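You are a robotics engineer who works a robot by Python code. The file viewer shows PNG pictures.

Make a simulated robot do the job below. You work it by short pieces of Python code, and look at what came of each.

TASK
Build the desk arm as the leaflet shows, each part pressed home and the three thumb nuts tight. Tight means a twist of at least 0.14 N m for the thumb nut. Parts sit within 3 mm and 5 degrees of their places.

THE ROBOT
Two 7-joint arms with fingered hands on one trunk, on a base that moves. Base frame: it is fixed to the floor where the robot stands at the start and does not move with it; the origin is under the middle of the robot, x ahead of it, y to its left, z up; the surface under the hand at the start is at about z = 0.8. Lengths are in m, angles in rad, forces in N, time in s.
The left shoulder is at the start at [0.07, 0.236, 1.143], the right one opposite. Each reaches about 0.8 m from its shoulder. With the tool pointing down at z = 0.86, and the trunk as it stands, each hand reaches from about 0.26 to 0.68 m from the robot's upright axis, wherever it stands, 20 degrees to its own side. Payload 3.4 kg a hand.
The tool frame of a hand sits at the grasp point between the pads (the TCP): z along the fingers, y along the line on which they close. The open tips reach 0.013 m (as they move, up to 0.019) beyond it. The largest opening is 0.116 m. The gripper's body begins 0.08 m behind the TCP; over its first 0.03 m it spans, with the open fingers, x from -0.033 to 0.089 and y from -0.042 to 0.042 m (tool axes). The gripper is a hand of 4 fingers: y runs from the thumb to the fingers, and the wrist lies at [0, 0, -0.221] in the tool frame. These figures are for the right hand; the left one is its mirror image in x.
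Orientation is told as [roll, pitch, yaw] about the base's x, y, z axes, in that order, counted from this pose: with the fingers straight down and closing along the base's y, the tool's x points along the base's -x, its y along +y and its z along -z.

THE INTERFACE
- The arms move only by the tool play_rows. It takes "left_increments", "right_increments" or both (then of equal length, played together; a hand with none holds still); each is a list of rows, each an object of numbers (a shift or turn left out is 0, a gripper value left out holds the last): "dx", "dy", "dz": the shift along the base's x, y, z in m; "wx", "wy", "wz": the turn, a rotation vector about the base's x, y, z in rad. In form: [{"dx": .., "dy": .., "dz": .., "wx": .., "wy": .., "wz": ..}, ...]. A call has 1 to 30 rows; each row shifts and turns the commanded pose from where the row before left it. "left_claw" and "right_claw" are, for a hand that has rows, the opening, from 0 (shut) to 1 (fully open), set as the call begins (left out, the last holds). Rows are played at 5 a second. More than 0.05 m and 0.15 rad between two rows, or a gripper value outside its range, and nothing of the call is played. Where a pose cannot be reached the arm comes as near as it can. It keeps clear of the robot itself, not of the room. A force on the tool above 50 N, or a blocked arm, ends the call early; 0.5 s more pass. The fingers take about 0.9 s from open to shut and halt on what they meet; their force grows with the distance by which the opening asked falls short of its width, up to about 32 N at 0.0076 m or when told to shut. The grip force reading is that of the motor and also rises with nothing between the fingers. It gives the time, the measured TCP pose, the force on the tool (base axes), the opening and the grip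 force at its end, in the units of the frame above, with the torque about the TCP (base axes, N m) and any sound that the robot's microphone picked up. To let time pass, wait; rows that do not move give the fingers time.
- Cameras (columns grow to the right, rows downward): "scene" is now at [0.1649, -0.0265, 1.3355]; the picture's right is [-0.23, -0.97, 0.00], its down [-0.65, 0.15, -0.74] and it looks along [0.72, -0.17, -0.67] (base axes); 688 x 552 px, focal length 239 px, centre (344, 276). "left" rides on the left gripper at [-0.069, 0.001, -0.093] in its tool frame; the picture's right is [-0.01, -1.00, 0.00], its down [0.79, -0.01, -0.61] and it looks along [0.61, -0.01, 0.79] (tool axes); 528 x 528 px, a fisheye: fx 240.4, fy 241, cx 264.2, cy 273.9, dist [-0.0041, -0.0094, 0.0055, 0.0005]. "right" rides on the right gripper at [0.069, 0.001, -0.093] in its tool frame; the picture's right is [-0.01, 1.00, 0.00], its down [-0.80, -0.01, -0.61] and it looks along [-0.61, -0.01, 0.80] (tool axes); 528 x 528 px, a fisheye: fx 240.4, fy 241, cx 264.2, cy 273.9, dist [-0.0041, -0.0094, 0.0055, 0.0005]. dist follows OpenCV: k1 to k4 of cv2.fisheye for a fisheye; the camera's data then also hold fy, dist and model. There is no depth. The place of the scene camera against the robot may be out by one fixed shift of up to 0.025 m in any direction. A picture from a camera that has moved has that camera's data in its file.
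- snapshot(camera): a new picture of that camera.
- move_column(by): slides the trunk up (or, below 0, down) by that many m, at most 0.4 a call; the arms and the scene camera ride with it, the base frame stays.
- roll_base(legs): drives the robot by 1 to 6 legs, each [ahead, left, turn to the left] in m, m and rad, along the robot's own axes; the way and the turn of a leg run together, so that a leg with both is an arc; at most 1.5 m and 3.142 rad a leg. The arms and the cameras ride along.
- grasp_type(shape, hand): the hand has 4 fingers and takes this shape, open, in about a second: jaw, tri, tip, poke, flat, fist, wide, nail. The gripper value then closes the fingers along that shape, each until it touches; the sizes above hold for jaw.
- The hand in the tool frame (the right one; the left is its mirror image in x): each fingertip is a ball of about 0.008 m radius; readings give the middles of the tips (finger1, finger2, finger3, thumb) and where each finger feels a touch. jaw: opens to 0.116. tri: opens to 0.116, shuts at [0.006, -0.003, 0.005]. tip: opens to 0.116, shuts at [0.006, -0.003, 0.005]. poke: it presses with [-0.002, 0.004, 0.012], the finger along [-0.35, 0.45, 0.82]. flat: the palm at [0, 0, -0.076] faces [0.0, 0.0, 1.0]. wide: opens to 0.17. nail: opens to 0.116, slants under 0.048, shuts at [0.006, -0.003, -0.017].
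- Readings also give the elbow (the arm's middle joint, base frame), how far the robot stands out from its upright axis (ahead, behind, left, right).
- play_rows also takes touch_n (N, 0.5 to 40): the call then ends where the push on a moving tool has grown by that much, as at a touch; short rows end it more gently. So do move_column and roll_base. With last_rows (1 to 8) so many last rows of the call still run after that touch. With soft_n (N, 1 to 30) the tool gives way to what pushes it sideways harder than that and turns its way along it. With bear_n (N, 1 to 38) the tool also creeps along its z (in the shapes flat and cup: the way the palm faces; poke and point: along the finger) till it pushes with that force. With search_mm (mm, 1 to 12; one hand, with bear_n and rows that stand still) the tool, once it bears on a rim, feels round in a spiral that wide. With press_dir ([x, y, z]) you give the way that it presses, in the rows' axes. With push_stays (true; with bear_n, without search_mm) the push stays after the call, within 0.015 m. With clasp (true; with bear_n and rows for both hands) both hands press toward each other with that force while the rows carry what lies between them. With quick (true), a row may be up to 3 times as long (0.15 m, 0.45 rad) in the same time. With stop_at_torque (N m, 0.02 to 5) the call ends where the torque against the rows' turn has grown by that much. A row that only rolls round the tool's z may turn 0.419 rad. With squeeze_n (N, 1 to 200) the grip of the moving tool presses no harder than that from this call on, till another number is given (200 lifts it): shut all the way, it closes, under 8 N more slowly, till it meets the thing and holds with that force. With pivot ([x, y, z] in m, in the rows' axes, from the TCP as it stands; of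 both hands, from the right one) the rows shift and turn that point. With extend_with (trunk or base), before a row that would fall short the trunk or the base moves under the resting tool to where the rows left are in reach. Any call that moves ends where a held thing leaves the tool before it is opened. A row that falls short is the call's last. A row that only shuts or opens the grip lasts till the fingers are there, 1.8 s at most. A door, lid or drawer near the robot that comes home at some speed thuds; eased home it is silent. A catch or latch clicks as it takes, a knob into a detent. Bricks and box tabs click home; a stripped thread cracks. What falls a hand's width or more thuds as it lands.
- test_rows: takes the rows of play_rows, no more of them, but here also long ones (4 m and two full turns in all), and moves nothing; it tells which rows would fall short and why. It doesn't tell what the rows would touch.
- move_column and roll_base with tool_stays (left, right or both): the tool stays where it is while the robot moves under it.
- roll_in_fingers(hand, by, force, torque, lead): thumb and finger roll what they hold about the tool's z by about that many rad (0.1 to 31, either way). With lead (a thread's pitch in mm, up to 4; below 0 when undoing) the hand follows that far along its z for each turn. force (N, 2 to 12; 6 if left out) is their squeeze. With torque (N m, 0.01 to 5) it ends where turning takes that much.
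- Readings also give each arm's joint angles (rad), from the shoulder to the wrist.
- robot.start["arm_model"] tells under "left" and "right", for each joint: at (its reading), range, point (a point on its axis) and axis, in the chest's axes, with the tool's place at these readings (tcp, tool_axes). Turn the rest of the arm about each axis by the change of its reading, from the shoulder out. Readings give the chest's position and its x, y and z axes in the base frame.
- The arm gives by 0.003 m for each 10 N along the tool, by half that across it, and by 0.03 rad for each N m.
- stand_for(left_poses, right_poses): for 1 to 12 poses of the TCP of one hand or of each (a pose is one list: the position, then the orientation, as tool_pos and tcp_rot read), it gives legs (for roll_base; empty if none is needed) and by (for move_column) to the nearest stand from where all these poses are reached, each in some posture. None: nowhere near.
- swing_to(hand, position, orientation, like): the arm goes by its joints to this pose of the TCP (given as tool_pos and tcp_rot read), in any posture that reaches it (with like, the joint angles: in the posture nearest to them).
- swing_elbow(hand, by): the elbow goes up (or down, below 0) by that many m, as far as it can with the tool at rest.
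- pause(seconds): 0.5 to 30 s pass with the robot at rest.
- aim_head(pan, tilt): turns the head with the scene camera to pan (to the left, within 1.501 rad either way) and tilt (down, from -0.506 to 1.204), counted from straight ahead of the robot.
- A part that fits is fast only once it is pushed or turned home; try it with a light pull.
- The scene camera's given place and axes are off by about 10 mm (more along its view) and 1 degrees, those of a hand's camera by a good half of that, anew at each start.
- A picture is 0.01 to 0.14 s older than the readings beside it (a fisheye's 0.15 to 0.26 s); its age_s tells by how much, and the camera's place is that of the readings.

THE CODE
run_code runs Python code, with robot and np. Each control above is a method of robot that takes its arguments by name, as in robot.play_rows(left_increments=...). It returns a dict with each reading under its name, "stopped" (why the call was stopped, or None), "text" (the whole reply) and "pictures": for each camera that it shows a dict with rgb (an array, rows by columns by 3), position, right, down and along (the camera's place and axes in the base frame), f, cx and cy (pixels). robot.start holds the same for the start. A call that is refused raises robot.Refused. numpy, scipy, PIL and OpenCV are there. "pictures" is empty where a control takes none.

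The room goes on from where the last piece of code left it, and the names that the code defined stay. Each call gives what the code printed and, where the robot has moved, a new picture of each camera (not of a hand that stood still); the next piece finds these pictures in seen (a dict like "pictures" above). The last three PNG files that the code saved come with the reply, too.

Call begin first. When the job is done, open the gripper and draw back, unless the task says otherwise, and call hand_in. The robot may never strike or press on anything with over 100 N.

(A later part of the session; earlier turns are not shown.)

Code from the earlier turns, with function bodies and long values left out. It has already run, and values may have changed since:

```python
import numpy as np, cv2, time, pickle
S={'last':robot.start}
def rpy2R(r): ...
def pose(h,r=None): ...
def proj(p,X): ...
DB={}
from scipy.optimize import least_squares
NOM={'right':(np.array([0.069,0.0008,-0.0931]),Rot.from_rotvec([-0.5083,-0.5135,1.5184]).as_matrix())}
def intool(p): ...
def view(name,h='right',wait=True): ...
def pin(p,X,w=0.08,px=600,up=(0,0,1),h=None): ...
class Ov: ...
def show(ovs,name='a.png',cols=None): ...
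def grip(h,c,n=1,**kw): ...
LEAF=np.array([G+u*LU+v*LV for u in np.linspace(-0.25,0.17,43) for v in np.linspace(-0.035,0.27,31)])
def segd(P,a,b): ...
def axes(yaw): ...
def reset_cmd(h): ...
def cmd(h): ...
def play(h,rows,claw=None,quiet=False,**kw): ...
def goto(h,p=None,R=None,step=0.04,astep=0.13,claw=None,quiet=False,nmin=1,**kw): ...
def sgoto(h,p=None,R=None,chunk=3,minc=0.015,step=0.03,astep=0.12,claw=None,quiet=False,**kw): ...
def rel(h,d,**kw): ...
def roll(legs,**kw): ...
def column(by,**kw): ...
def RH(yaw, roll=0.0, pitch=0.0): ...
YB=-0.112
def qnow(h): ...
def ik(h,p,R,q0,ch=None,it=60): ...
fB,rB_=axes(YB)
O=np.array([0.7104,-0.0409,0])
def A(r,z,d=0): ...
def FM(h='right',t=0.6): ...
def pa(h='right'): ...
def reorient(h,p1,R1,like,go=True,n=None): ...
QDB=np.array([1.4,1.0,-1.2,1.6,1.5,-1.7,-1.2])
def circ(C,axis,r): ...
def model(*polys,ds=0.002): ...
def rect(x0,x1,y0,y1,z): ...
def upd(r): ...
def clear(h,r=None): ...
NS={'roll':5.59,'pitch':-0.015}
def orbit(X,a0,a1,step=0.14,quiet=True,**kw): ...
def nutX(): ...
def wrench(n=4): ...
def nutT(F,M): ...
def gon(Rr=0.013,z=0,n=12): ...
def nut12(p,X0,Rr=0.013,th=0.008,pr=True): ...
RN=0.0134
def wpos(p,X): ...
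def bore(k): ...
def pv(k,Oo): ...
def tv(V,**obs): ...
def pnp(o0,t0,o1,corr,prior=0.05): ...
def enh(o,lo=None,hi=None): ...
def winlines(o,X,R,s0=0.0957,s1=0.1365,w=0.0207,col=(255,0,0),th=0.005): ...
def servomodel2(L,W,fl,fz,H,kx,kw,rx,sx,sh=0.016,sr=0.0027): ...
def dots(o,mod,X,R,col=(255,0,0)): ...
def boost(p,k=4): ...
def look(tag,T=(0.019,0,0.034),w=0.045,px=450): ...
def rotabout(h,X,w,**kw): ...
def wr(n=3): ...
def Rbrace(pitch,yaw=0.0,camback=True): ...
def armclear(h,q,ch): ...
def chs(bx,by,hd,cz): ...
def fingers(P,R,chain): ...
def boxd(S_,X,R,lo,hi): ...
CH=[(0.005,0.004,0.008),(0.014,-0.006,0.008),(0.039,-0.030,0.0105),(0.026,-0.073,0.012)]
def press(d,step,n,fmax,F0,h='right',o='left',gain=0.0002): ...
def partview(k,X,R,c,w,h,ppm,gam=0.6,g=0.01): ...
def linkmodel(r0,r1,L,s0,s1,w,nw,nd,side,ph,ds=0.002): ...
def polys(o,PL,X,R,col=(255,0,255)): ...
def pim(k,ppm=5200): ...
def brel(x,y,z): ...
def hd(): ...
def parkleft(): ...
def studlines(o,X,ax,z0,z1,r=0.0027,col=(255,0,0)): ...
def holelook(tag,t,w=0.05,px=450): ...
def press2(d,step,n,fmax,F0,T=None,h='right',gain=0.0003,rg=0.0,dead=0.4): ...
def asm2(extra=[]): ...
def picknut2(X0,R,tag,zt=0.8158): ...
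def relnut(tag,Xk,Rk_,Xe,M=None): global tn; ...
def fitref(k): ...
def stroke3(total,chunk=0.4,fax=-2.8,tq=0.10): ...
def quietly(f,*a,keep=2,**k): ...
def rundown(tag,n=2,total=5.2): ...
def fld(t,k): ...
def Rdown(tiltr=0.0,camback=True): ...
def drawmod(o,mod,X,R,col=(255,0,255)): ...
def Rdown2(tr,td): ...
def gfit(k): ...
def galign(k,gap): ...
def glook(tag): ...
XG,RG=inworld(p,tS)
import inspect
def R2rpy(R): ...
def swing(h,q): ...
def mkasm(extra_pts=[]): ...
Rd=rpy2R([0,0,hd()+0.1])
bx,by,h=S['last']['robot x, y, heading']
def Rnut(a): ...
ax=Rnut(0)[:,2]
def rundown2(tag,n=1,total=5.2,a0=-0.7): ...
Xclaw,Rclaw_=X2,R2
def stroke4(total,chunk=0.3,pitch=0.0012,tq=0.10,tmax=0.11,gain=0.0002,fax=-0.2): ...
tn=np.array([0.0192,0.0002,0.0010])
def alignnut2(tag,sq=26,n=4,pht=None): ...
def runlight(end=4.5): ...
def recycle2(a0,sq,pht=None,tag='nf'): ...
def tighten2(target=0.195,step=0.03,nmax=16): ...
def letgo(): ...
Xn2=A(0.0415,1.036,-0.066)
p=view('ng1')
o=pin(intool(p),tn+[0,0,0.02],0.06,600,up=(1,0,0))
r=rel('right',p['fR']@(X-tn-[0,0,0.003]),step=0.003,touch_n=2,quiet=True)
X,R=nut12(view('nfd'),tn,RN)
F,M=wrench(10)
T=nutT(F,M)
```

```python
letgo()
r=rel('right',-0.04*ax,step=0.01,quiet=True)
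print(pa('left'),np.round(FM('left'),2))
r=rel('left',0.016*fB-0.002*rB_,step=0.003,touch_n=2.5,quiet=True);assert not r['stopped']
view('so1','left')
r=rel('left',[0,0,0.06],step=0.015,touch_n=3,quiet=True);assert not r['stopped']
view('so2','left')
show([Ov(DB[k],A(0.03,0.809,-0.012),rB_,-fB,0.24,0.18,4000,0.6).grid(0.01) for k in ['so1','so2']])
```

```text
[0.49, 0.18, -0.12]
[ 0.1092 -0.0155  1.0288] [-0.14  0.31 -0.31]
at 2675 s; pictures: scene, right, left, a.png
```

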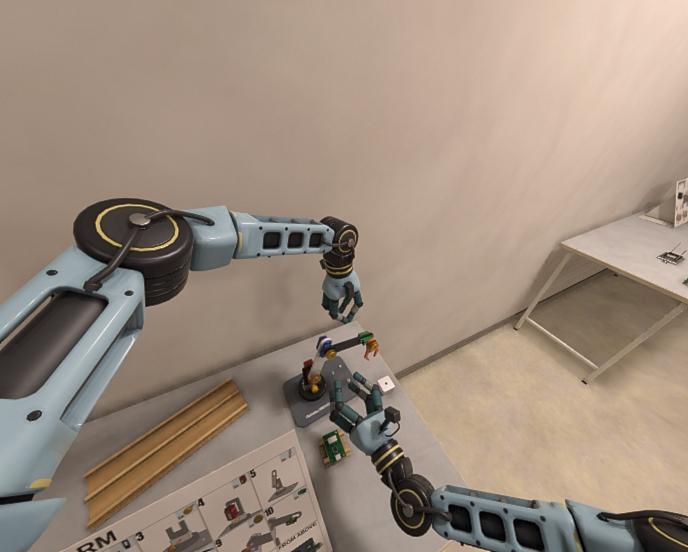

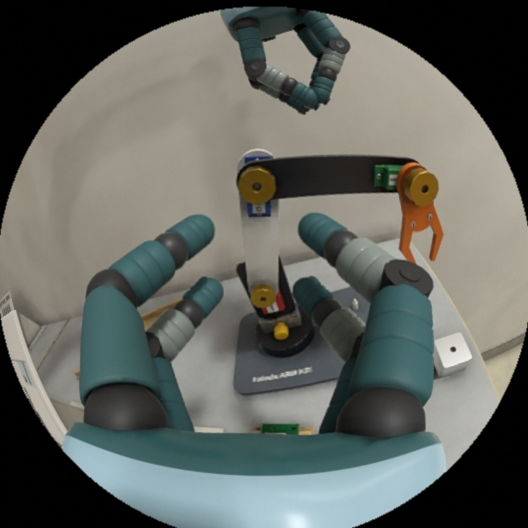

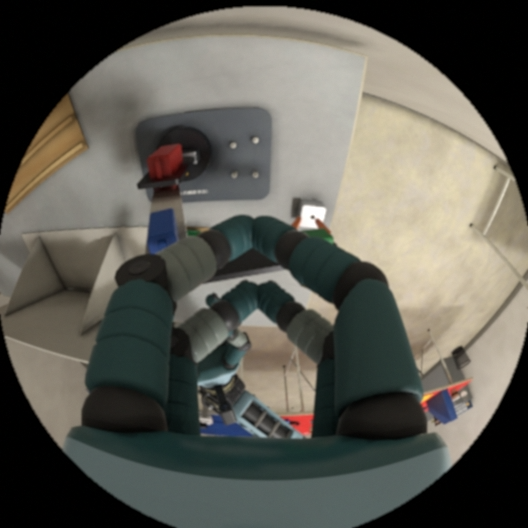

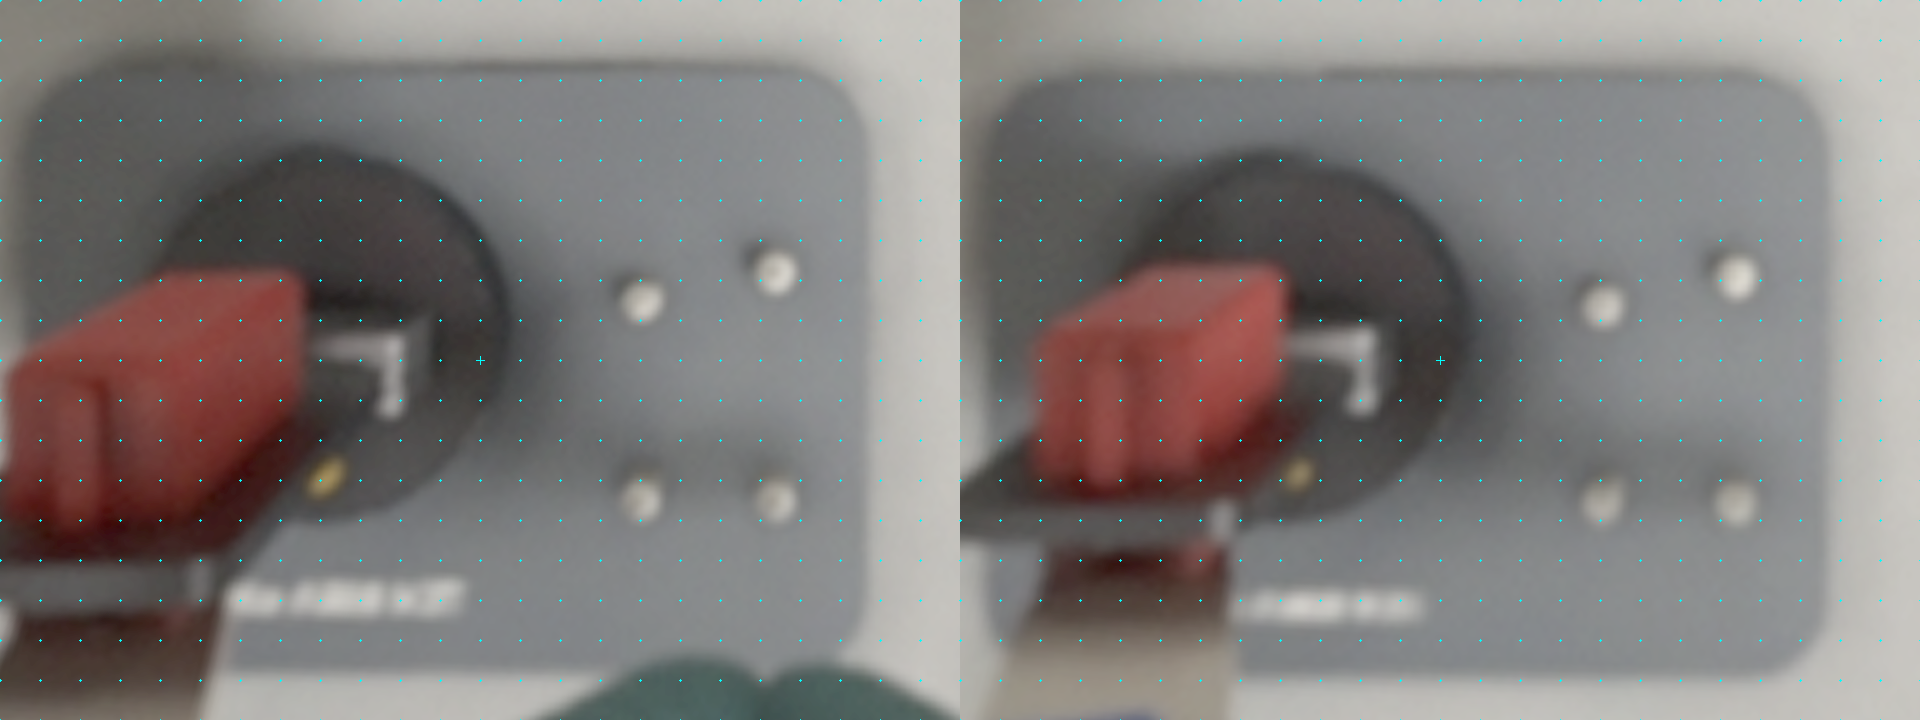

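```python
ASM=asm2([XG+RG@[s,0,z] for s in (-0.015,0.015) for z in (-0.02,0.03)]+[Xclaw+Rclaw_@[s,y,0] for s in (0,0.03,0.06,0.085) for y in (-0.02,0.02)]+[A(0.042,1.036,-0.06)])
sgoto('left',cmd('left')[0]+[0,0,0.14],minc=0.0,quiet=True)
parkleft()
r=upd(robot.grasp_type(shape='jaw',hand='right'));reset_cmd('right')
sgoto('right',np.array([0.48,-0.16,1.05]),quiet=True,claw=0.6,squeeze_n=200)
sgoto('right',np.array([0.42,-0.29,1.07]));print(qnow('right'))
Rd=rpy2R([0,0,hd()+0.0])
reorient('right',brel(0.42,-0.25,1.10),Rd,QDB)
sgoto('right',brel(0.40,-0.25,1.17))
roll([[0,0,-hd()]])
bx,by,h=S['last']['robot x, y, heading']
roll([[0.03-bx,0.128-by,0]])
column(1.28-S['last']['chest position'][2])
print(clear('right'),clear('left'),pose('right')[0])
```

```text
q1 [ 2.96  0.95 -2.55  1.43 -0.9   2.02 -0.72] err 0.0
leaf 0.304 asm 0.195 wrist z 1.478 left hand would fall short: row 20 (row 20: joint 1, 3, 6 at its end (1 is at the shoulder); short by 0.004 m and 0.0 rad; another posture of the arm reaches the last pose; with extend_with the robot looks for a place from which the rows are in reach)
Traceback (most recent call last):
  File "code285", line 3, in <module>
    parkleft()
    ~~~~~~~~^^
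  File "code167", line 6, in parkleft
    P_,R_,_,_=fk('left',QLP);reorient('left',P_,R_,QLP)
                             ~~~~~~~~^^^^^^^^^^^^^^^^^^
  File "code44", line 16, in reorient
    assert 'every row is in reach' in t and dm>0.12 and da>0.12
           ^^^^^^^^^^^^^^^^^^^^^^^^^^^^^^^^^^^^^^^^^^^^^^^^^^^^
AssertionError
at 2677 s; pictures: scene, left
```

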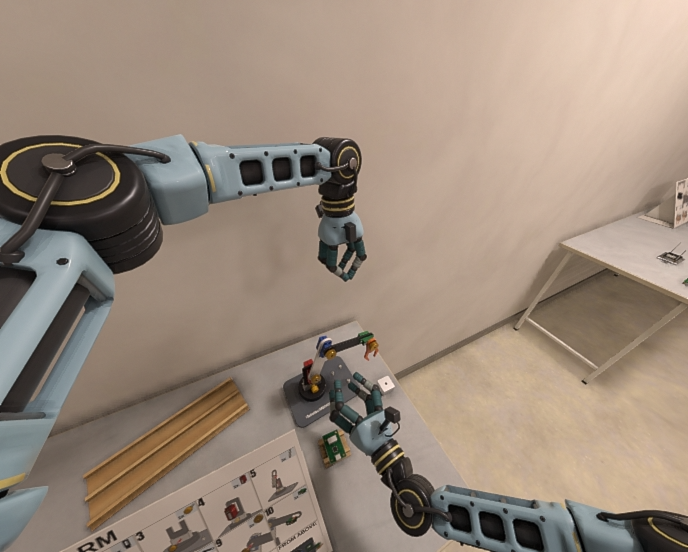

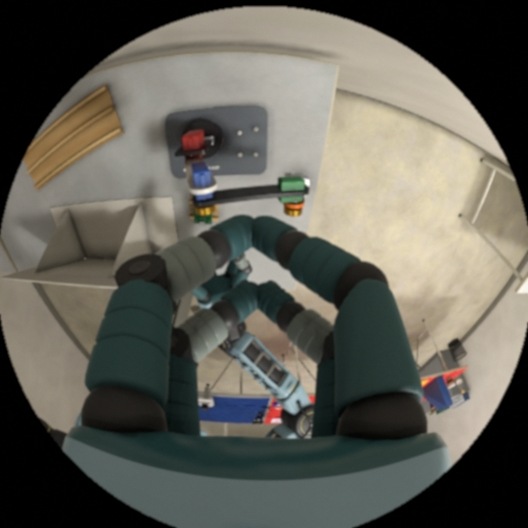

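```python
QLP=np.array([2.85,0.95,-2.45,1.43,-0.93,1.93,-0.7])
parkleft()
r=upd(robot.grasp_type(shape='jaw',hand='right'));reset_cmd('right')
sgoto('right',np.array([0.48,-0.16,1.05]),quiet=True,claw=0.6,squeeze_n=200)
sgoto('right',np.array([0.42,-0.29,1.07]));print(qnow('right'))
Rd=rpy2R([0,0,hd()+0.0])
reorient('right',brel(0.42,-0.25,1.10),Rd,QDB)
sgoto('right',brel(0.40,-0.25,1.17))
roll([[0,0,-hd()]])
bx,by,h=S['last']['robot x, y, heading']
roll([[0.03-bx,0.128-by,0]])
column(1.28-S['last']['chest position'][2])
print(clear('right'),clear('left'),pose('right')[0],pose('left')[0])
```

```text
q1 [ 2.85  0.95 -2.45  1.43 -0.93  1.93 -0.7 ] err 0.0
leaf 0.306 asm 0.195 wrist z 1.478 every row is in reach
t=2687.8 left p=[0.7376, 0.1455, 1.4165] rpy=[-0.039, 0.044, -0.221] F=[0.3, 0.6, 0.1] M=[-0.02, 0.0, 0.01] w=0.0 g=20.6 stop=None left zturn: [2.269, -3.665]
[ 2.754  1.011 -2.255  1.436 -1.002  2.011 -0.637]
t=2692.7 right p=[0.4213, -0.2916, 1.0681] rpy=[-1.665, 1.222, 1.458] F=[-0.2, 0.5, -1.0] M=[0.0, 0.0, 0.0] w=0.0689 g=0.1 stop=None right zturn: [4.363, -1.571] {'up': 0.463, 'fore': 0.384, 'hand': 0.315, 'cam': 0.389, 'wz': 0.205, 'aF': 0.352, 'aH': 0.253, 'aC': 0.29}
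[ 1.093  1.112 -1.984  1.826 -1.82  -0.775 -1.438]
q1 [ 1.23  1.13 -1.28  2.05  1.43 -1.62 -0.67] err 0.0
leaf 0.28 asm 0.201 wrist z 1.04 every row is in reach
t=2701.7 right p=[0.2933, -0.3031, 1.1028] rpy=[0.0, 0.006, -0.792] F=[0.2, 0.2, 0.0] M=[0.03, 0.01, 0.02] w=0.0689 g=0.1 stop=None right zturn: [3.665, -2.269]
[ 0.784  0.995 -0.754  2.063  1.267 -1.852 -0.716]
t=2702.7 right p=[0.2789, -0.2884, 1.1708] rpy=[0.0, -0.001, -0.794] F=[-0.4, -1.5, -0.2] M=[0.0, 0.05, -0.02] w=0.0689 g=0.0 stop=None right zturn: [3.491, -2.269] {'up': 0.463, 'fore': 0.472, 'hand': 0.384, 'cam': 0.42, 'wz': 0.536, 'aF': 0.453, 'aH': 0.379, 'aC': 0.422}
base [0.182, 0.1732, -0.004] None 
base [0.0252, 0.1244, -0.003] None 
chest [0.028, 0.1262, 1.281] None 
{'up': 0.407, 'fore': 0.274, 'hand': 0.162, 'cam': 0.242, 'wz': 0.469, 'aF': 0.295, 'aH': 0.22, 'aC': 0.283} {'up': 0.411, 'fore': 0.444, 'hand': 0.287, 'cam': 0.354, 'wz': 0.713, 'aF': 0.75, 'aH': 0.683, 'aC': 0.713} [ 0.4222 -0.1255  1.1044] [0.4366 0.5051 1.3487]
at 2709 s; pictures: scene, right, left
```

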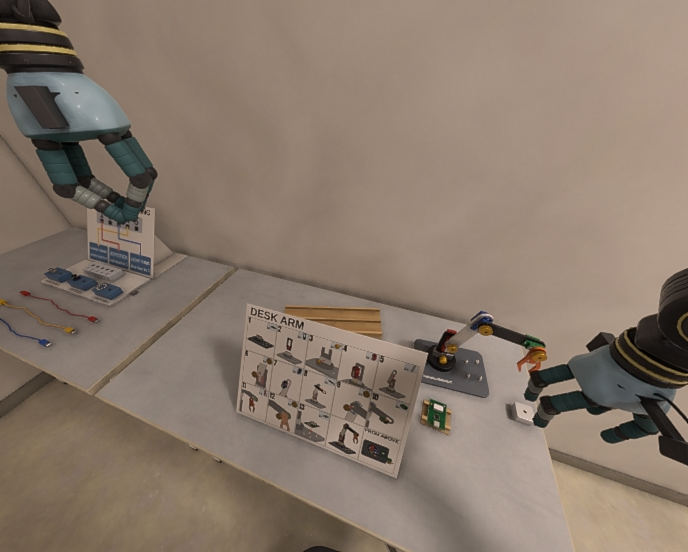

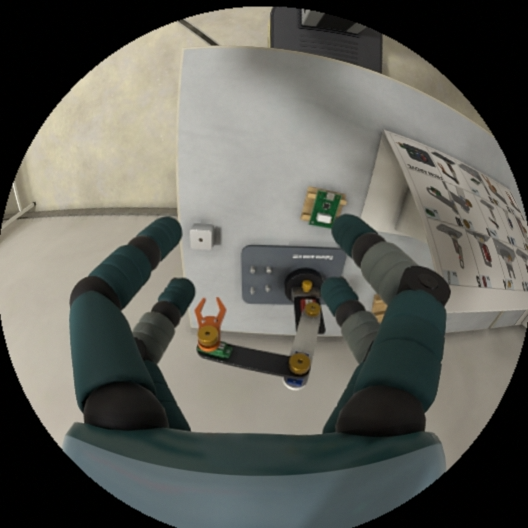

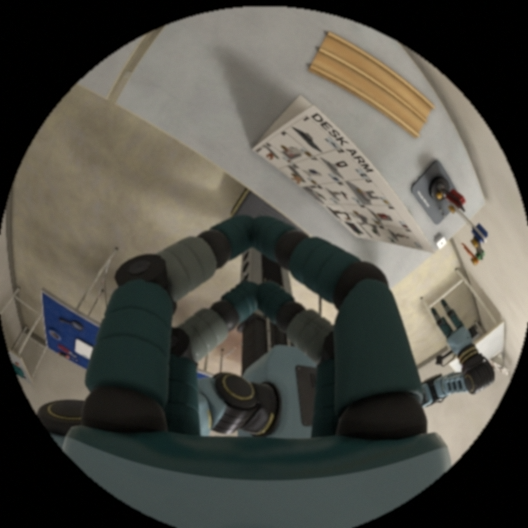

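```python
R0=rpy2R([0,0,0]);Cb=np.array([0.50,-0.015,0.82])
sgoto('right',np.array([0.44,-0.08,0.95]),R0,quiet=True,claw=0.7)
sgoto('right',np.array([0.47,-0.04,0.87]),R0);view('b1')
sgoto('right',np.array([0.545,-0.04,0.87]),R0);view('b2')
sgoto('right',np.array([0.53,-0.085,0.865]),R0);view('b3')
show([Ov(DB[k],Cb,[0,-1,0],[-1,0,0],0.11,0.12,6000,0.6).grid(0.01) for k in ['b1','b2','b3']])
```

```text
t=2713.3 right p=[0.4694, -0.0373, 0.8696] rpy=[0.0, 0.001, -0.001] F=[-0.4, 0.0, -0.6] M=[0.01, -0.03, 0.0] w=0.081 g=0.1 stop=None right zturn: [4.363, -2.443] {'up': 0.332, 'fore': 0.051, 'hand': 0.047, 'cam': 0.081, 'wz': 0.235, 'aF': 0.112, 'aH': 0.108, 'aC': 0.207}
t=2714.8 right p=[0.5455, -0.04, 0.8702] rpy=[0.0, 0.003, -0.003] F=[-0.5, -0.6, 0.2] M=[-0.01, 0.04, -0.02] w=0.081 g=0.0 stop=None right zturn: [4.538, -2.269] {'up': 0.28, 'fore': 0.059, 'hand': 0.057, 'cam': 0.081, 'wz': 0.235, 'aF': 0.041, 'aH': 0.035, 'aC': 0.133}
t=2716.3 right p=[0.5299, -0.0842, 0.8637] rpy=[0.001, -0.002, -0.002] F=[0.3, -0.7, -0.5] M=[0.03, 0.04, -0.03] w=0.081 g=0.1 stop=None right zturn: [4.538, -2.094] {'up': 0.321, 'fore': 0.095, 'hand': 0.094, 'cam': 0.122, 'wz': 0.229, 'aF': 0.051, 'aH': 0.043, 'aC': 0.145}
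at 2717 s; pictures: scene, right, a.png
```

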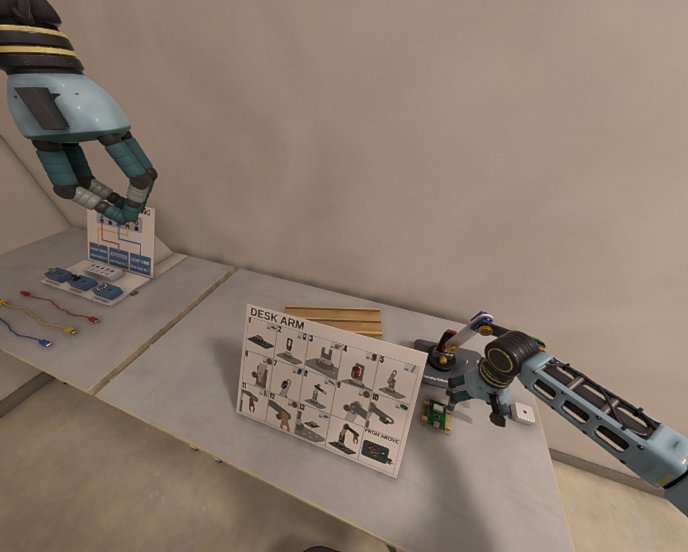

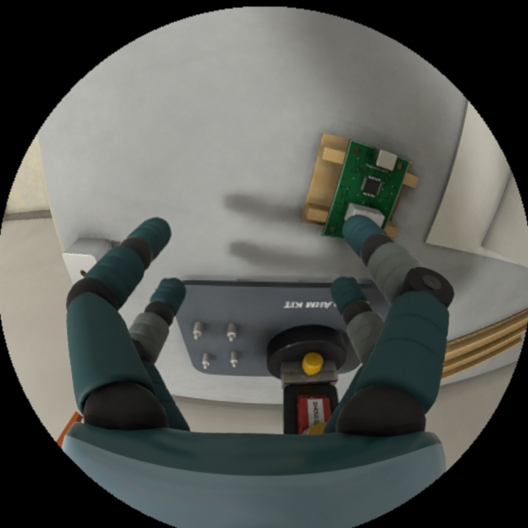

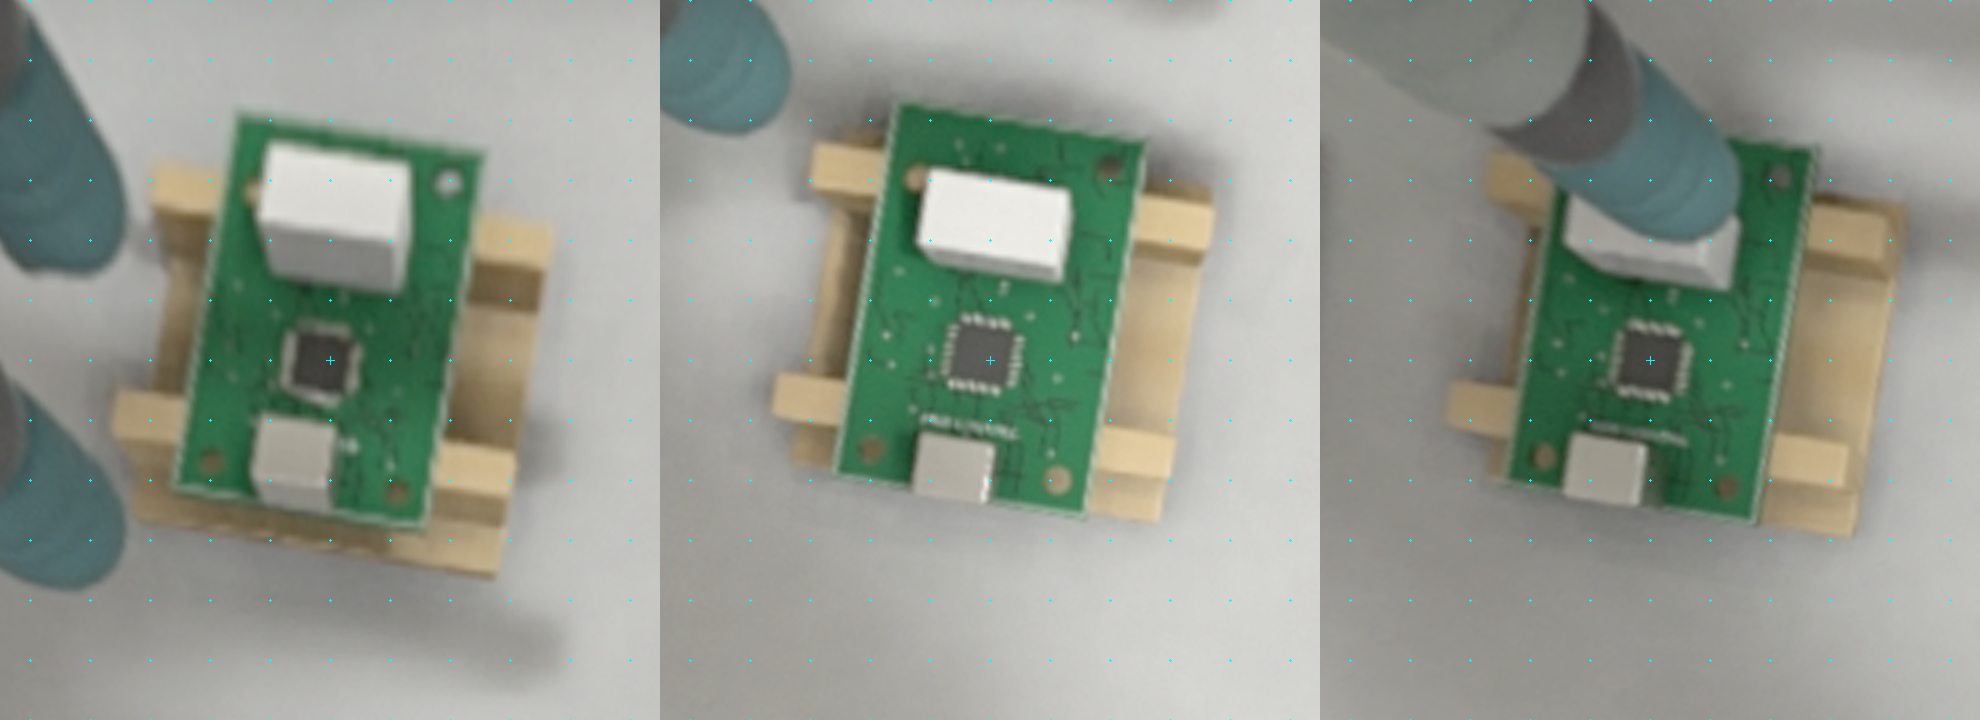

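```python
V={k:Ov(DB[k],Cb,[0,-1,0],[-1,0,0],0.11,0.12,6000,0.6) for k in ['b1','b2','b3']}
F_={'cBL':dict(b1=(238,115),b2=(240,103)),'cBR':dict(b1=(485,155),b2=(487,141),b3=(497,149)),'cFR':dict(b1=(424,526),b2=(424,517),b3=(435,523)),'cFL':dict(b1=(175,487),b2=(175,475),b3=(186,482)),
'hBR':dict(b1=(448,183),b2=(449,167),b3=(459,178)),'hFL':dict(b1=(211,461),b2=(212,448),b3=(224,457)),'hFR':dict(b1=(397,493),b2=(397,480),b3=(406,488)),'hBL':dict(b1=(258,192),b2=(258,178)),
'kBL':dict(b1=(270,143),b2=(271,169)),'kBR':dict(b1=(410,163),b2=(413,190)),'kFR':dict(b1=(409,225),b2=(402,258),b3=(395,262)),'kFL':dict(b1=(259,203),b2=(259,237),b3=(245,240)),
'railBR':dict(b1=(553,230),b2=(555,206),b3=(568,217)),'railFR':dict(b1=(516,452),b2=(515,437),b3=(527,445)),'usb':dict(b1=(260,415),b2=(260,433),b3=(252,432))}
T_={k:tv(V,**v) for k,v in F_.items()}
Cb0=np.mean([T_[k][0] for k in ['cBL','cBR','cFR','cFL']],0);dd=T_['cBL'][0]+T_['cBR'][0]-T_['cFL'][0]-T_['cFR'][0];yb=np.arctan2(dd[1],dd[0]);print(Cb0,yb)
# board frame: x to the back, y to the right, z down
def Rboard(y): f,r=axes(y);return np.column_stack([f,r,[0,0,-1.]])
Rb0=Rboard(yb);print(np.linalg.det(Rb0))
for k,(X,e) in T_.items(): print(k,np.round(Rb0.T@(X-Cb0)*1000,1),e)
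show([Ov(DB[k],Cb0,Rb0[:,1],-Rb0[:,0],0.07,0.085,9000,0.6).grid(0.005) for k in ['b1','b2','b3']])
```

```text
[ 0.5093 -0.0147  0.816 ] -0.16443140724577268
1.0
cBL [ 32.3 -21.4  -0.1] [0.0002, 0.0002]
cBR [32.9 21.4  0.7] [0.0003, 0.0002, 0.0005]
cFR [-32.6  21.7  -0.6] [0.0004, 0.0003, 0.0007]
cFL [-32.6 -21.7  -0. ] [0.0003, 0.0003, 0.0006]
hBR [27.2 15.8  0.8] [0.0003, 0.0005, 0.0007]
hFL [-27.1 -16.3   0.3] [0.0004, 0.0004, 0.0008]
hFR [-27.4  15.9  -0.1] [0.0002, 0.0004, 0.0006]
hBL [ 20.3 -16.3   0.5] [0.0, 0.0]
kBL [ 18.1 -11.1 -11.6] [0.0001, 0.0001]
kBR [ 18.4  11.4 -11.8] [0.0003, 0.0003]
kFR [  7.1  12.7 -12.5] [0.0008, 0.001, 0.0014]
kFL [  6.3 -10.4 -13.2] [0.0007, 0.0005, 0.0012]
railBR [24.5 34.9  3.3] [0.0002, 0.0004, 0.0005]
railFR [-16.6  34.8   0.9] [0.0003, 0.0003, 0.0006]
usb [-23.3  -6.4  -9. ] [0.0003, 0.0001, 0.0004]
at 2717 s; pictures: a.png
```

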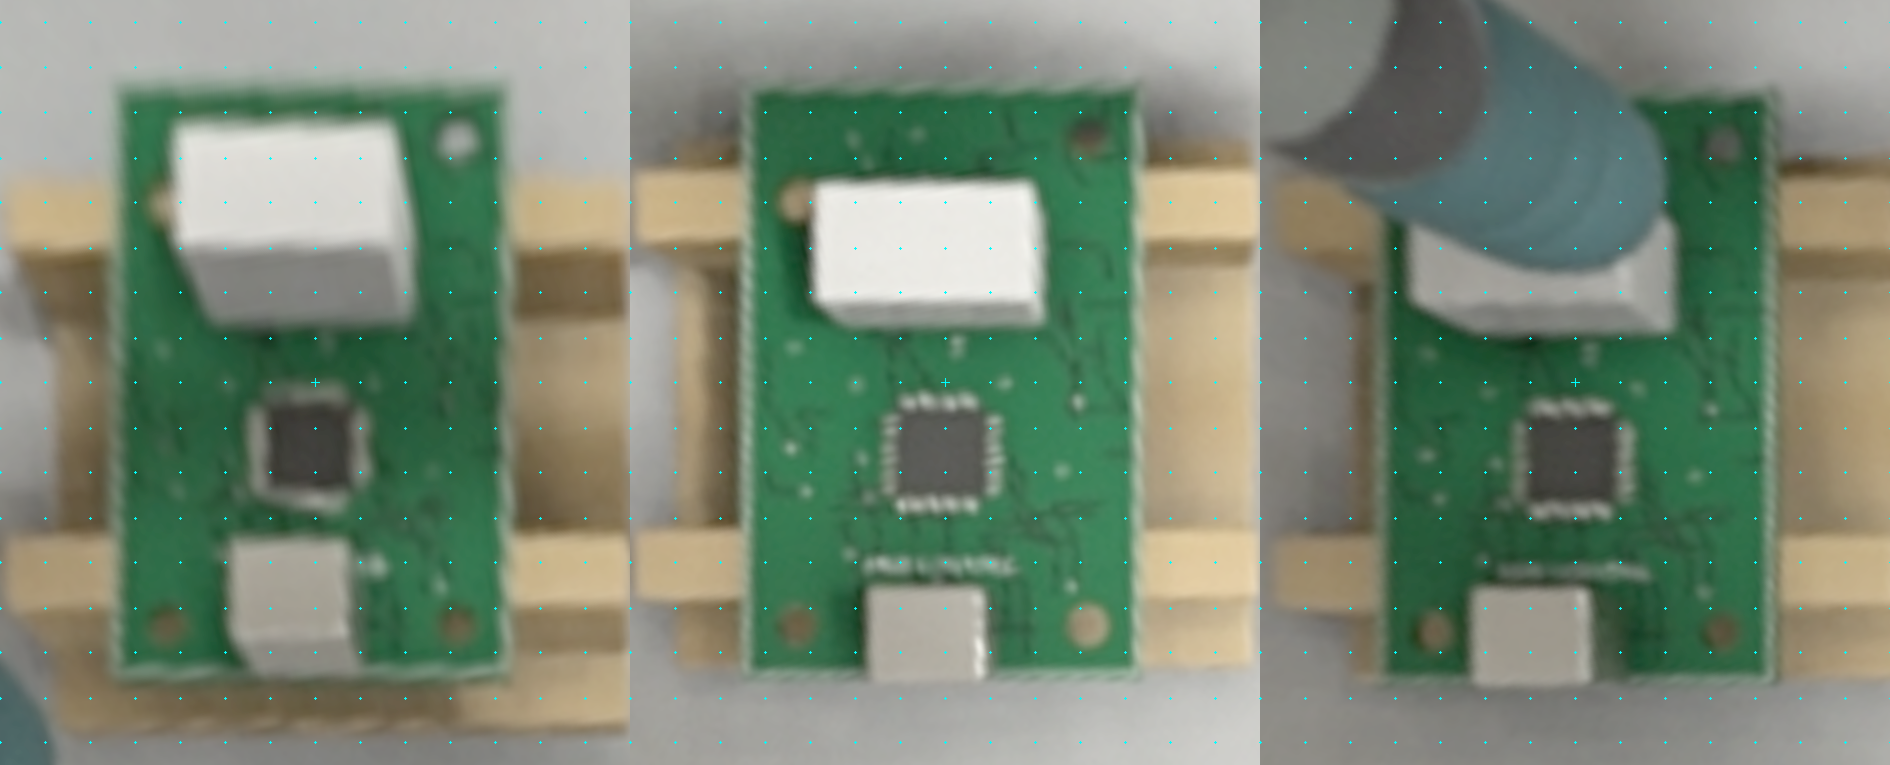

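```python
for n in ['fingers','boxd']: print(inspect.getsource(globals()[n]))
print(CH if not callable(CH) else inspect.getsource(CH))
HB=np.array([[27.2,16.1],[20.3,-16.1],[-27.2,-16.1],[-27.2,16.1]])/1000
PBd=[rect(-0.0325,0.0325,-0.0217,0.0217,0)]+[circ([x,y,0],[0,0,1],0.00225).tolist() for x,y in HB]+[rect(0.0063,0.0183,-0.0113,0.0113,-0.0123)]
Tp=np.array([0.019,0,0.004]);Bp=np.array([0.012,0,-0.0088])
TH=np.radians(45)
Rpick=RH(yb,np.pi,np.pi/2-TH);Ppick=Cb0+Rb0@Bp-Rpick@Tp
Rbt=Rboard(YB);Cbt=A(0.089,0.823,-0.018)
Rput=RH(YB,np.pi,np.pi/2-TH);Pput=Cbt+Rbt@Bp-Rput@Tp
print(Ppick,Pput,R2rpy(Rpick))
def hclear(P,R):
    w=P-0.221*R[:,2];cam=P+R@NOM['right'][0];box=P+R@[-0.04,0,-0.1]
    f=lambda S_:(round(segd(S_,w,P-0.11*R[:,2])-0.045,3),round(np.linalg.norm(S_-w,axis=1).min()-0.055,3),round(min(np.linalg.norm(S_-(P+R@[x,y,-0.1]),axis=1).min() for x in (-0.019,0.019) for y in (-0.028,0.028))-0.018,3),round(np.linalg.norm(S_-cam,axis=1).min()-0.022,3),round(np.linalg.norm(S_-box,axis=1).min()-0.015,3))
    return 'neck,wrist,palm,cam,box leaf',np.array(f(LEAF)),'asm',np.array(f(ASM)),'cam z',round(cam[2],3)
for P,R in [(Ppick,Rpick),(Pput,Rput),(Pput+[0,0,0.015],Rput),(Pput+[0,0,0.015]-0.04*fB,Rput)]:
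    q,e=ik('right',P,R,QDB);print(np.round(q,2),round(e,4),armclear('right',q,None),*hclear(P,R))
o=Ov(DB['b1'],np.array([0.42,0.05,0.9]),np.array([0,-1.,0]),np.array([-0.496,0,-0.869]),0.16,0.3,2500,0.6)
for X in LEAF[LEAF[:,1]<0.075]: o.line(circ(X,[1,0,0],0.001))
show([o])
```

```text
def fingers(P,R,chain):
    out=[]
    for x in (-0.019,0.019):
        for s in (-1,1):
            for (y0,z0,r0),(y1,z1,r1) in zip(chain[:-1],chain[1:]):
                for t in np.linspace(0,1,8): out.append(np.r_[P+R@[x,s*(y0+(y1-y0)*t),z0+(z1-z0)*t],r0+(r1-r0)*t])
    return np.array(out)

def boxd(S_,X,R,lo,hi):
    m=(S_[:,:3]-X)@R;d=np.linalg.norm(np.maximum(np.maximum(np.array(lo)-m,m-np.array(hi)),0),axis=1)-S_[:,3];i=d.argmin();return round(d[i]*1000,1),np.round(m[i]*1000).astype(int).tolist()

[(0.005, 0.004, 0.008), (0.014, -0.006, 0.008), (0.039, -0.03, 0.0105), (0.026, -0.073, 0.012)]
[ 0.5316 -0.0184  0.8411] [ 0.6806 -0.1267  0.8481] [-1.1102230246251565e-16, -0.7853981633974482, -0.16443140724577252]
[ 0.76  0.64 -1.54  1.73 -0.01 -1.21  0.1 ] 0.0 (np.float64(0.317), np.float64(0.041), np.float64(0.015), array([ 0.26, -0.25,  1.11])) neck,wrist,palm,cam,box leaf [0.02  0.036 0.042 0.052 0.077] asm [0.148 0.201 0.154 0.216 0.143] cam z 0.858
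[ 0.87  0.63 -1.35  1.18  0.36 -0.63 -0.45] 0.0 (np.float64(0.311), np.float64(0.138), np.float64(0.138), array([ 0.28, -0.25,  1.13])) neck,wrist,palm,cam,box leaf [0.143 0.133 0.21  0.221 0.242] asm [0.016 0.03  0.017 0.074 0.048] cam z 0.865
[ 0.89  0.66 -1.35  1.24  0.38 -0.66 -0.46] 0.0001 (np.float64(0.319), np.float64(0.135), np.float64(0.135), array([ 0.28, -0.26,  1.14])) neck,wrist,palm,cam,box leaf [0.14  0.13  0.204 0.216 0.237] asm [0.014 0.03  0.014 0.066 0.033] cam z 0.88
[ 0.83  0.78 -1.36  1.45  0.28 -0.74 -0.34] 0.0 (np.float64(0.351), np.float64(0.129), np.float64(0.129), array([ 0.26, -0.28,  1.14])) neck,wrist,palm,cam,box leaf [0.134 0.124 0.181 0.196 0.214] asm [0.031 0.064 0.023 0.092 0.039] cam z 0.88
at 2717 s; pictures: a.png
```

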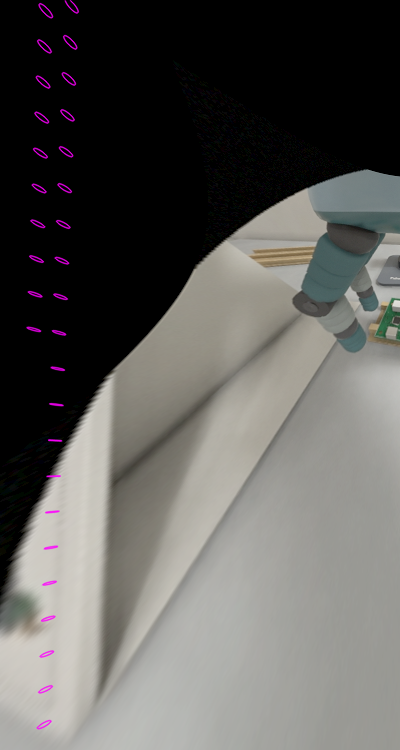

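```python
def tgoto(p,R=None,step=0.01,tn_=3,**kw):
    r=goto('right',p,R,step=step,touch_n=tn_,quiet=True,**kw);print(pa(),np.round(r['right_wrist_force'],1),r['stopped'] or '',{k:float(v) for k,v in clear('right').items() if v<0.05});assert not r['stopped'] and 'out of reach' not in r['text'];return r
sgoto('right',np.array([0.50,-0.122,0.89]),R0,claw=0.3,quiet=True)
sgoto('right',Pput+[0,0,0.04]-0.13*fB,Rput);print(qnow('right'))
view('s1')
tgoto(Pput+[0,0,0.025]-0.07*fB+0.015*rB_);view('s2')
tgoto(Pput+[0,0,0.01]-0.06*fB-0.01*rB_);view('s3')
tgoto(Pput+[0,0,0.016]-0.02*fB);view('s4')
V={k:pin(DB[k],Cbt,0.09,900) for k in ['s1','s2','s3','s4']}
show(list(V.values()),cols=2)
```

```text
t=2720.8 right p=[0.5507, -0.1223, 0.8866] rpy=[0.001, -0.788, -0.032] F=[-0.8, 0.3, 0.2] M=[-0.02, 0.02, 0.02] w=0.0355 g=0.0 stop=None right zturn: [4.712, -3.491] {'up': 0.401, 'fore': 0.145, 'hand': 0.131, 'cam': 0.16, 'wz': 0.186, 'aF': 0.157, 'aH': 0.093, 'aC': 0.166}
[ 0.592  1.014 -1.21   1.923  0.134 -0.925 -0.251]
[ 0.1031 -0.0654  0.8733] [ 0.7  0.3 -0.1]  {'aH': 0.045}
[ 0.0787 -0.055   0.8574] [ 0.  -0.4  0.3]  {}
[ 0.0882 -0.0153  0.8648] [-0.1  0.2  0.1]  {'aH': 0.02}
at 2730 s; pictures: scene, right, a.png
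```

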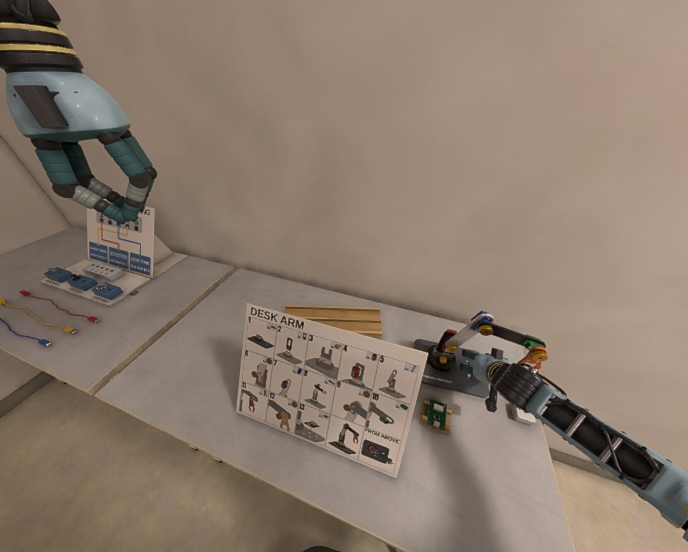

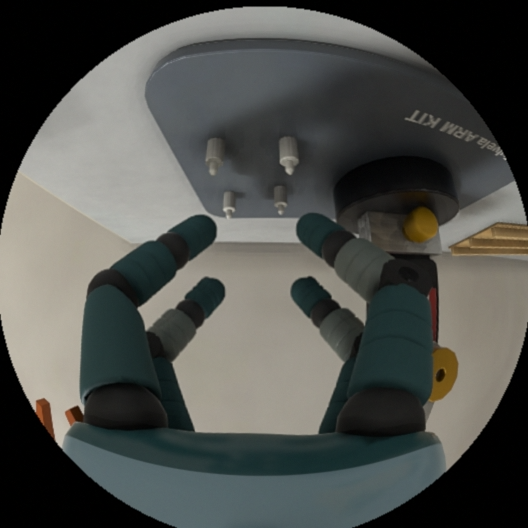

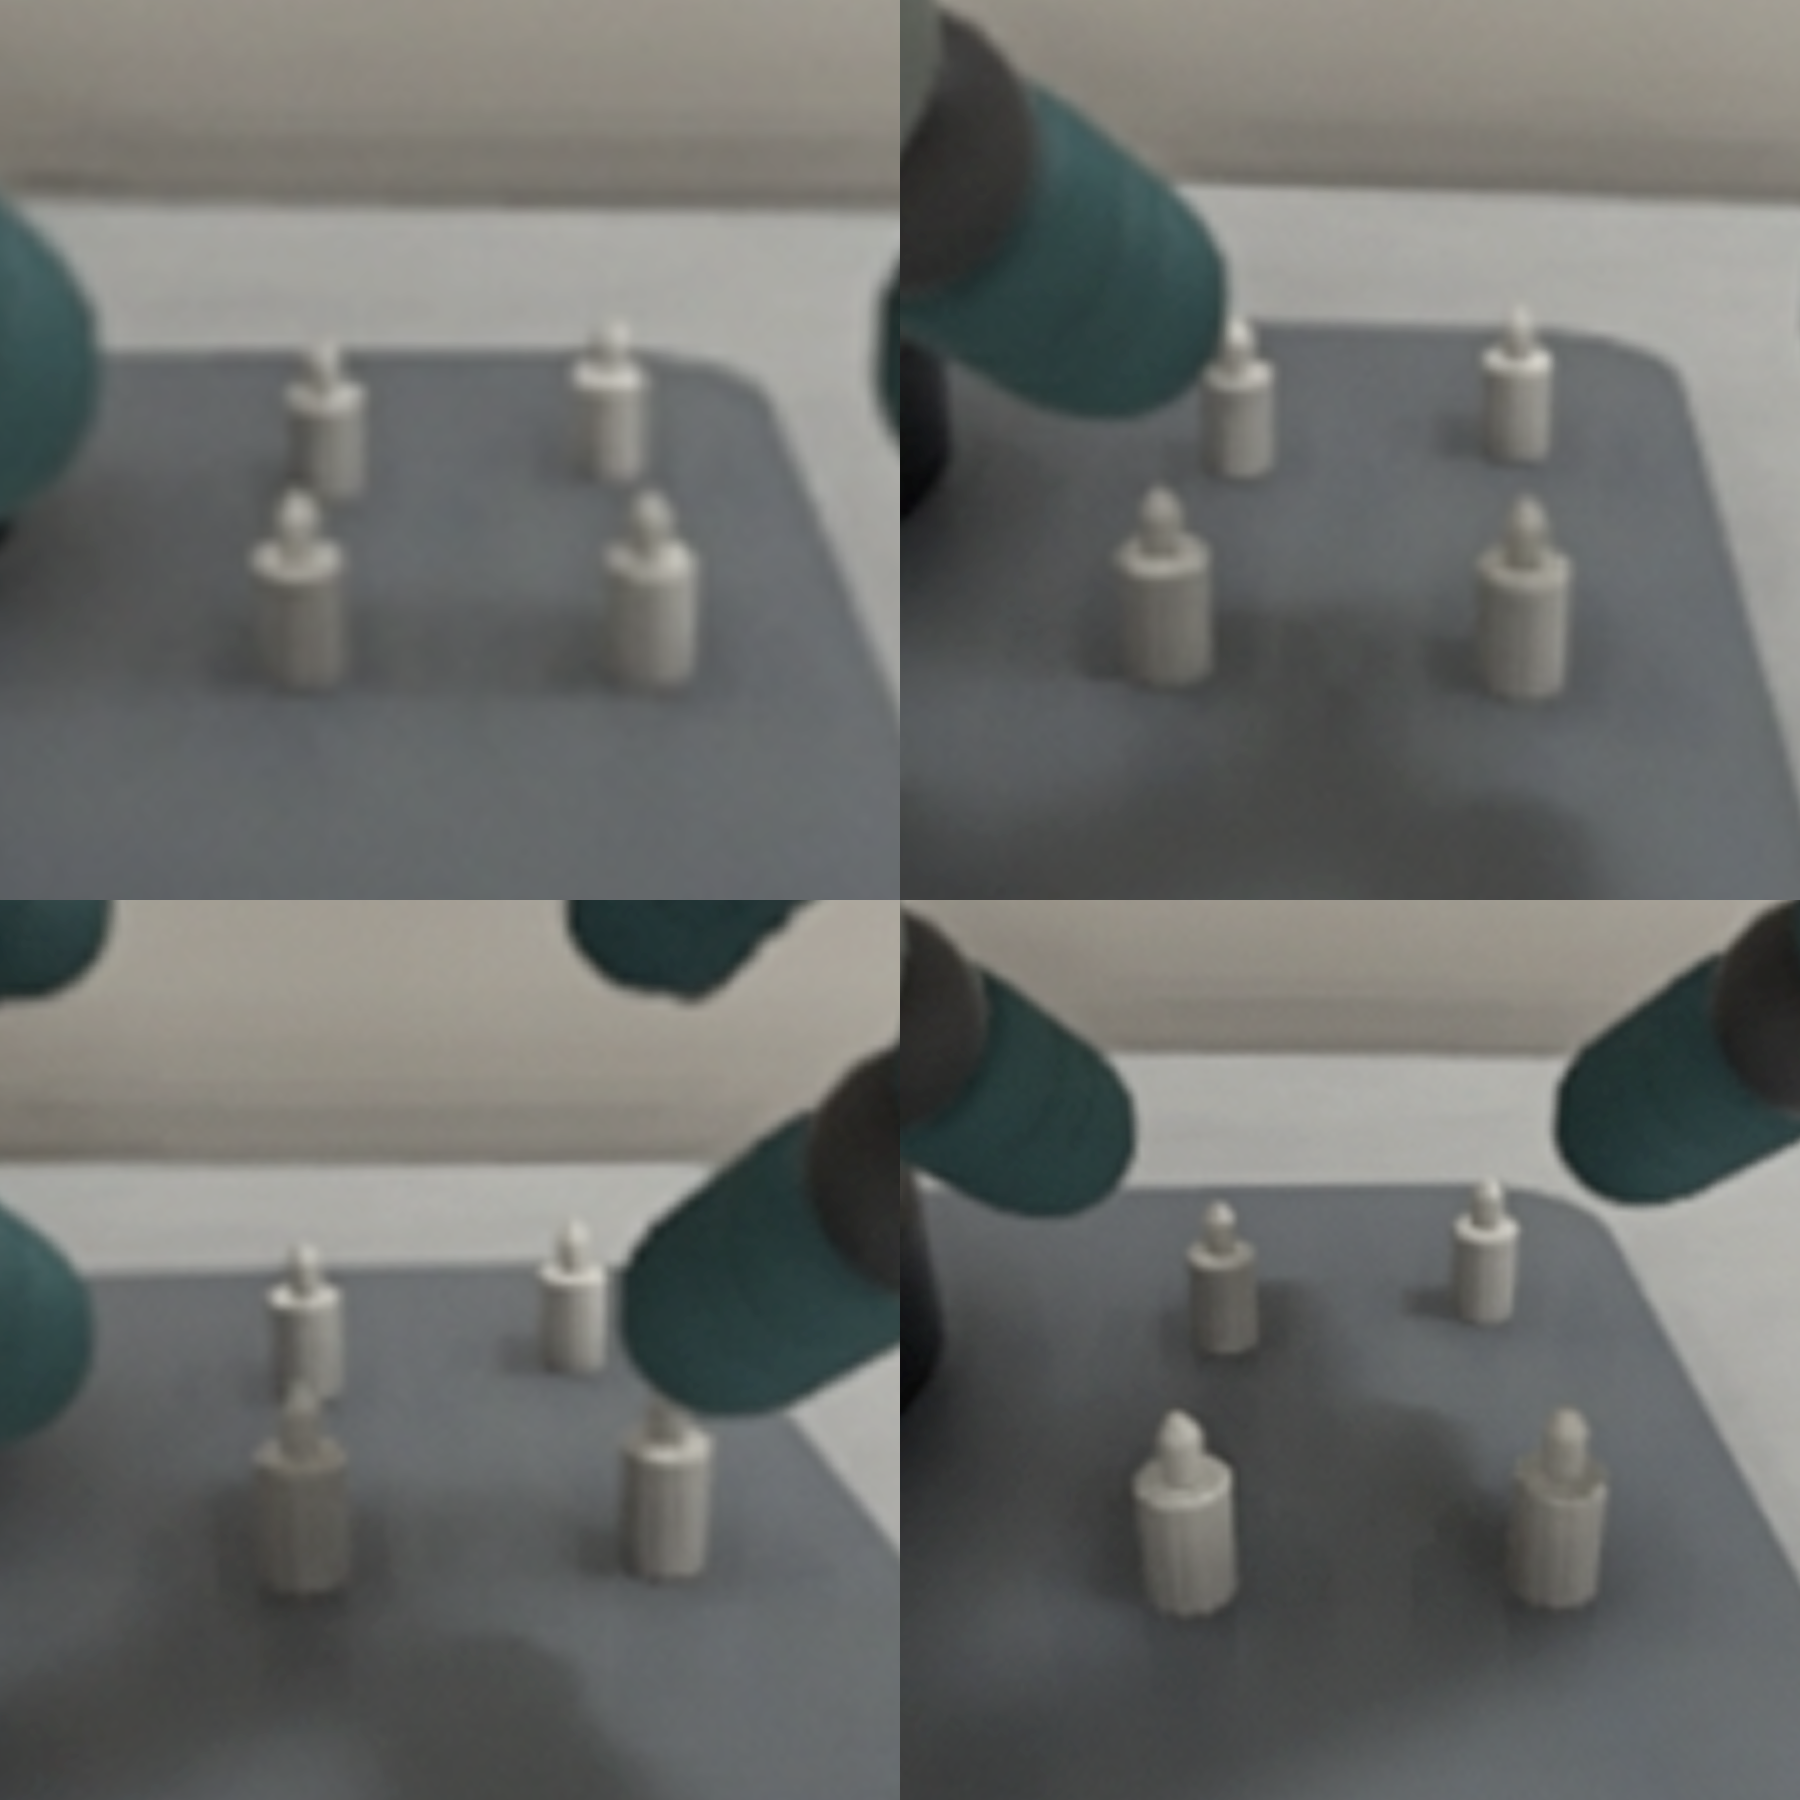

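```python
SO={'s1':[(610,377),(326,394),(297,557),(651,557)],'s2':[(618,359),(339,375),(263,555),(625,568)],'s3':[(573,374),(305,397),(301,553),(667,542)],'s4':[(586,325),(321,352),(283,583),(661,577)]}
ST={'s1':[(615,320),(326,340),(297,488),(652,488)],'s2':[(621,309),(338,317),(261,485),(627,496)],'s4':[(589,279),(319,302),(277,511),(668,508)]}
rd=lambda X: np.round(np.array([(X-O)@rB_,(X-O)@fB,X[2]])*1000,1)
for i in range(4):
    X,e=tv(V,**{k:v[i] for k,v in SO.items()});X2,e2=tv(V,**{k:v[i] for k,v in ST.items()});print(rd(X),e,rd(X2))
def fitso(keys,x0,fixz=None):
    def f(x):
        Rb=Rboard(x[3]);P=np.r_[x[:2],x[2] if fixz is None else fixz]+np.c_[HB,np.zeros(4)]@Rb.T
        return np.concatenate([(V[k].px(P)-np.array(SO[k])).ravel() if False else (proj(DB[k],P)-np.array([V[k].uv(*uv)[1:] for uv in SO[k]])).ravel() for k in keys])
    s=least_squares(f,x0,x_scale=[1e-3,1e-3,1e-3,1e-2]);print(keys,rd(s.x[:3]),'yaw',round(s.x[3],4),'rms px',np.round(np.sqrt((s.fun**2).mean()),2));return s.x
xs=fitso(list(SO),np.r_[Cbt,YB])
for k in SO: fitso([k],xs)
print(pa())
```

```text
[107.4  20.1 819.3] [0.0013, 0.0009, 0.0002, 0.0011] [107.5  19.7 825.9]
[ 74.4  12.3 819.6] [0.0012, 0.0007, 0.0001, 0.0009] [ 74.6  10.9 826.7]
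[ 74.1 -38.  820.5] [0.0009, 0.0006, 0.0002, 0.0004] [ 73.9 -36.3 826.6]
[106.9 -37.2 820. ] [0.0008, 0.0007, 0.0003, 0.0003] [106.9 -36.6 826.7]
['s1', 's2', 's3', 's4'] [ 90.5 -11.4 821. ] yaw -0.0422 rms px 0.72
['s1'] [ 91.3 -11.5 819.9] yaw -0.0445 rms px 0.2
['s2'] [ 90.1 -12.1 821.1] yaw -0.0426 rms px 0.15
['s3'] [ 90.5 -11.9 821. ] yaw -0.0409 rms px 0.15
['s4'] [ 90.4 -12.9 822.5] yaw -0.0416 rms px 0.28
[ 0.0879 -0.0154  0.8649]
at 2730 s; pictures: none, as the robot has not moved
```

```python
Cso=np.r_[xs[:2],0.8207];yso=xs[3]
tgoto(Pput+[0,0,0.025]-0.06*fB)
sgoto('right',Pput+[0,0,0.04]-0.14*fB,quiet=True)
tgoto(Ppick+[0,0,0.035]+[0,-0.03,0],Rpick,step=0.02)
tgoto(Ppick+[0,0,0.022],Rpick)
p=view('b4')
M_board=model(*PBd[:5],ds=0.001)
edges=[[[-0.0325,-0.0217,0],[0.0325,-0.0217,0]],[[-0.0325,0.0217,0],[0.0325,0.0217,0]],[[-0.0325,-0.0217,0],[-0.0325,-0.008,0]],[[-0.0325,0.008,0],[-0.0325,0.0217,0]]]
o=polys(pin(p,Cb0,0.08,900),PBd,Cb0,Rb0)
show([o,pin(p,Cb0,0.08,900)])
```

```text
[ 0.0898 -0.0555  0.8734] [-0.3  1.   0.8]  {'aH': 0.045}
[ 0.0161 -0.1466  0.8762] [-0.5  0.3  0. ]  {'hand': 0.045}
[-0.0141 -0.1481  0.8629] [ 0.7  0.  -0.2]  {'fore': 0.049, 'hand': 0.015, 'cam': 0.044}
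at 2739 s; pictures: scene, right, a.png
```

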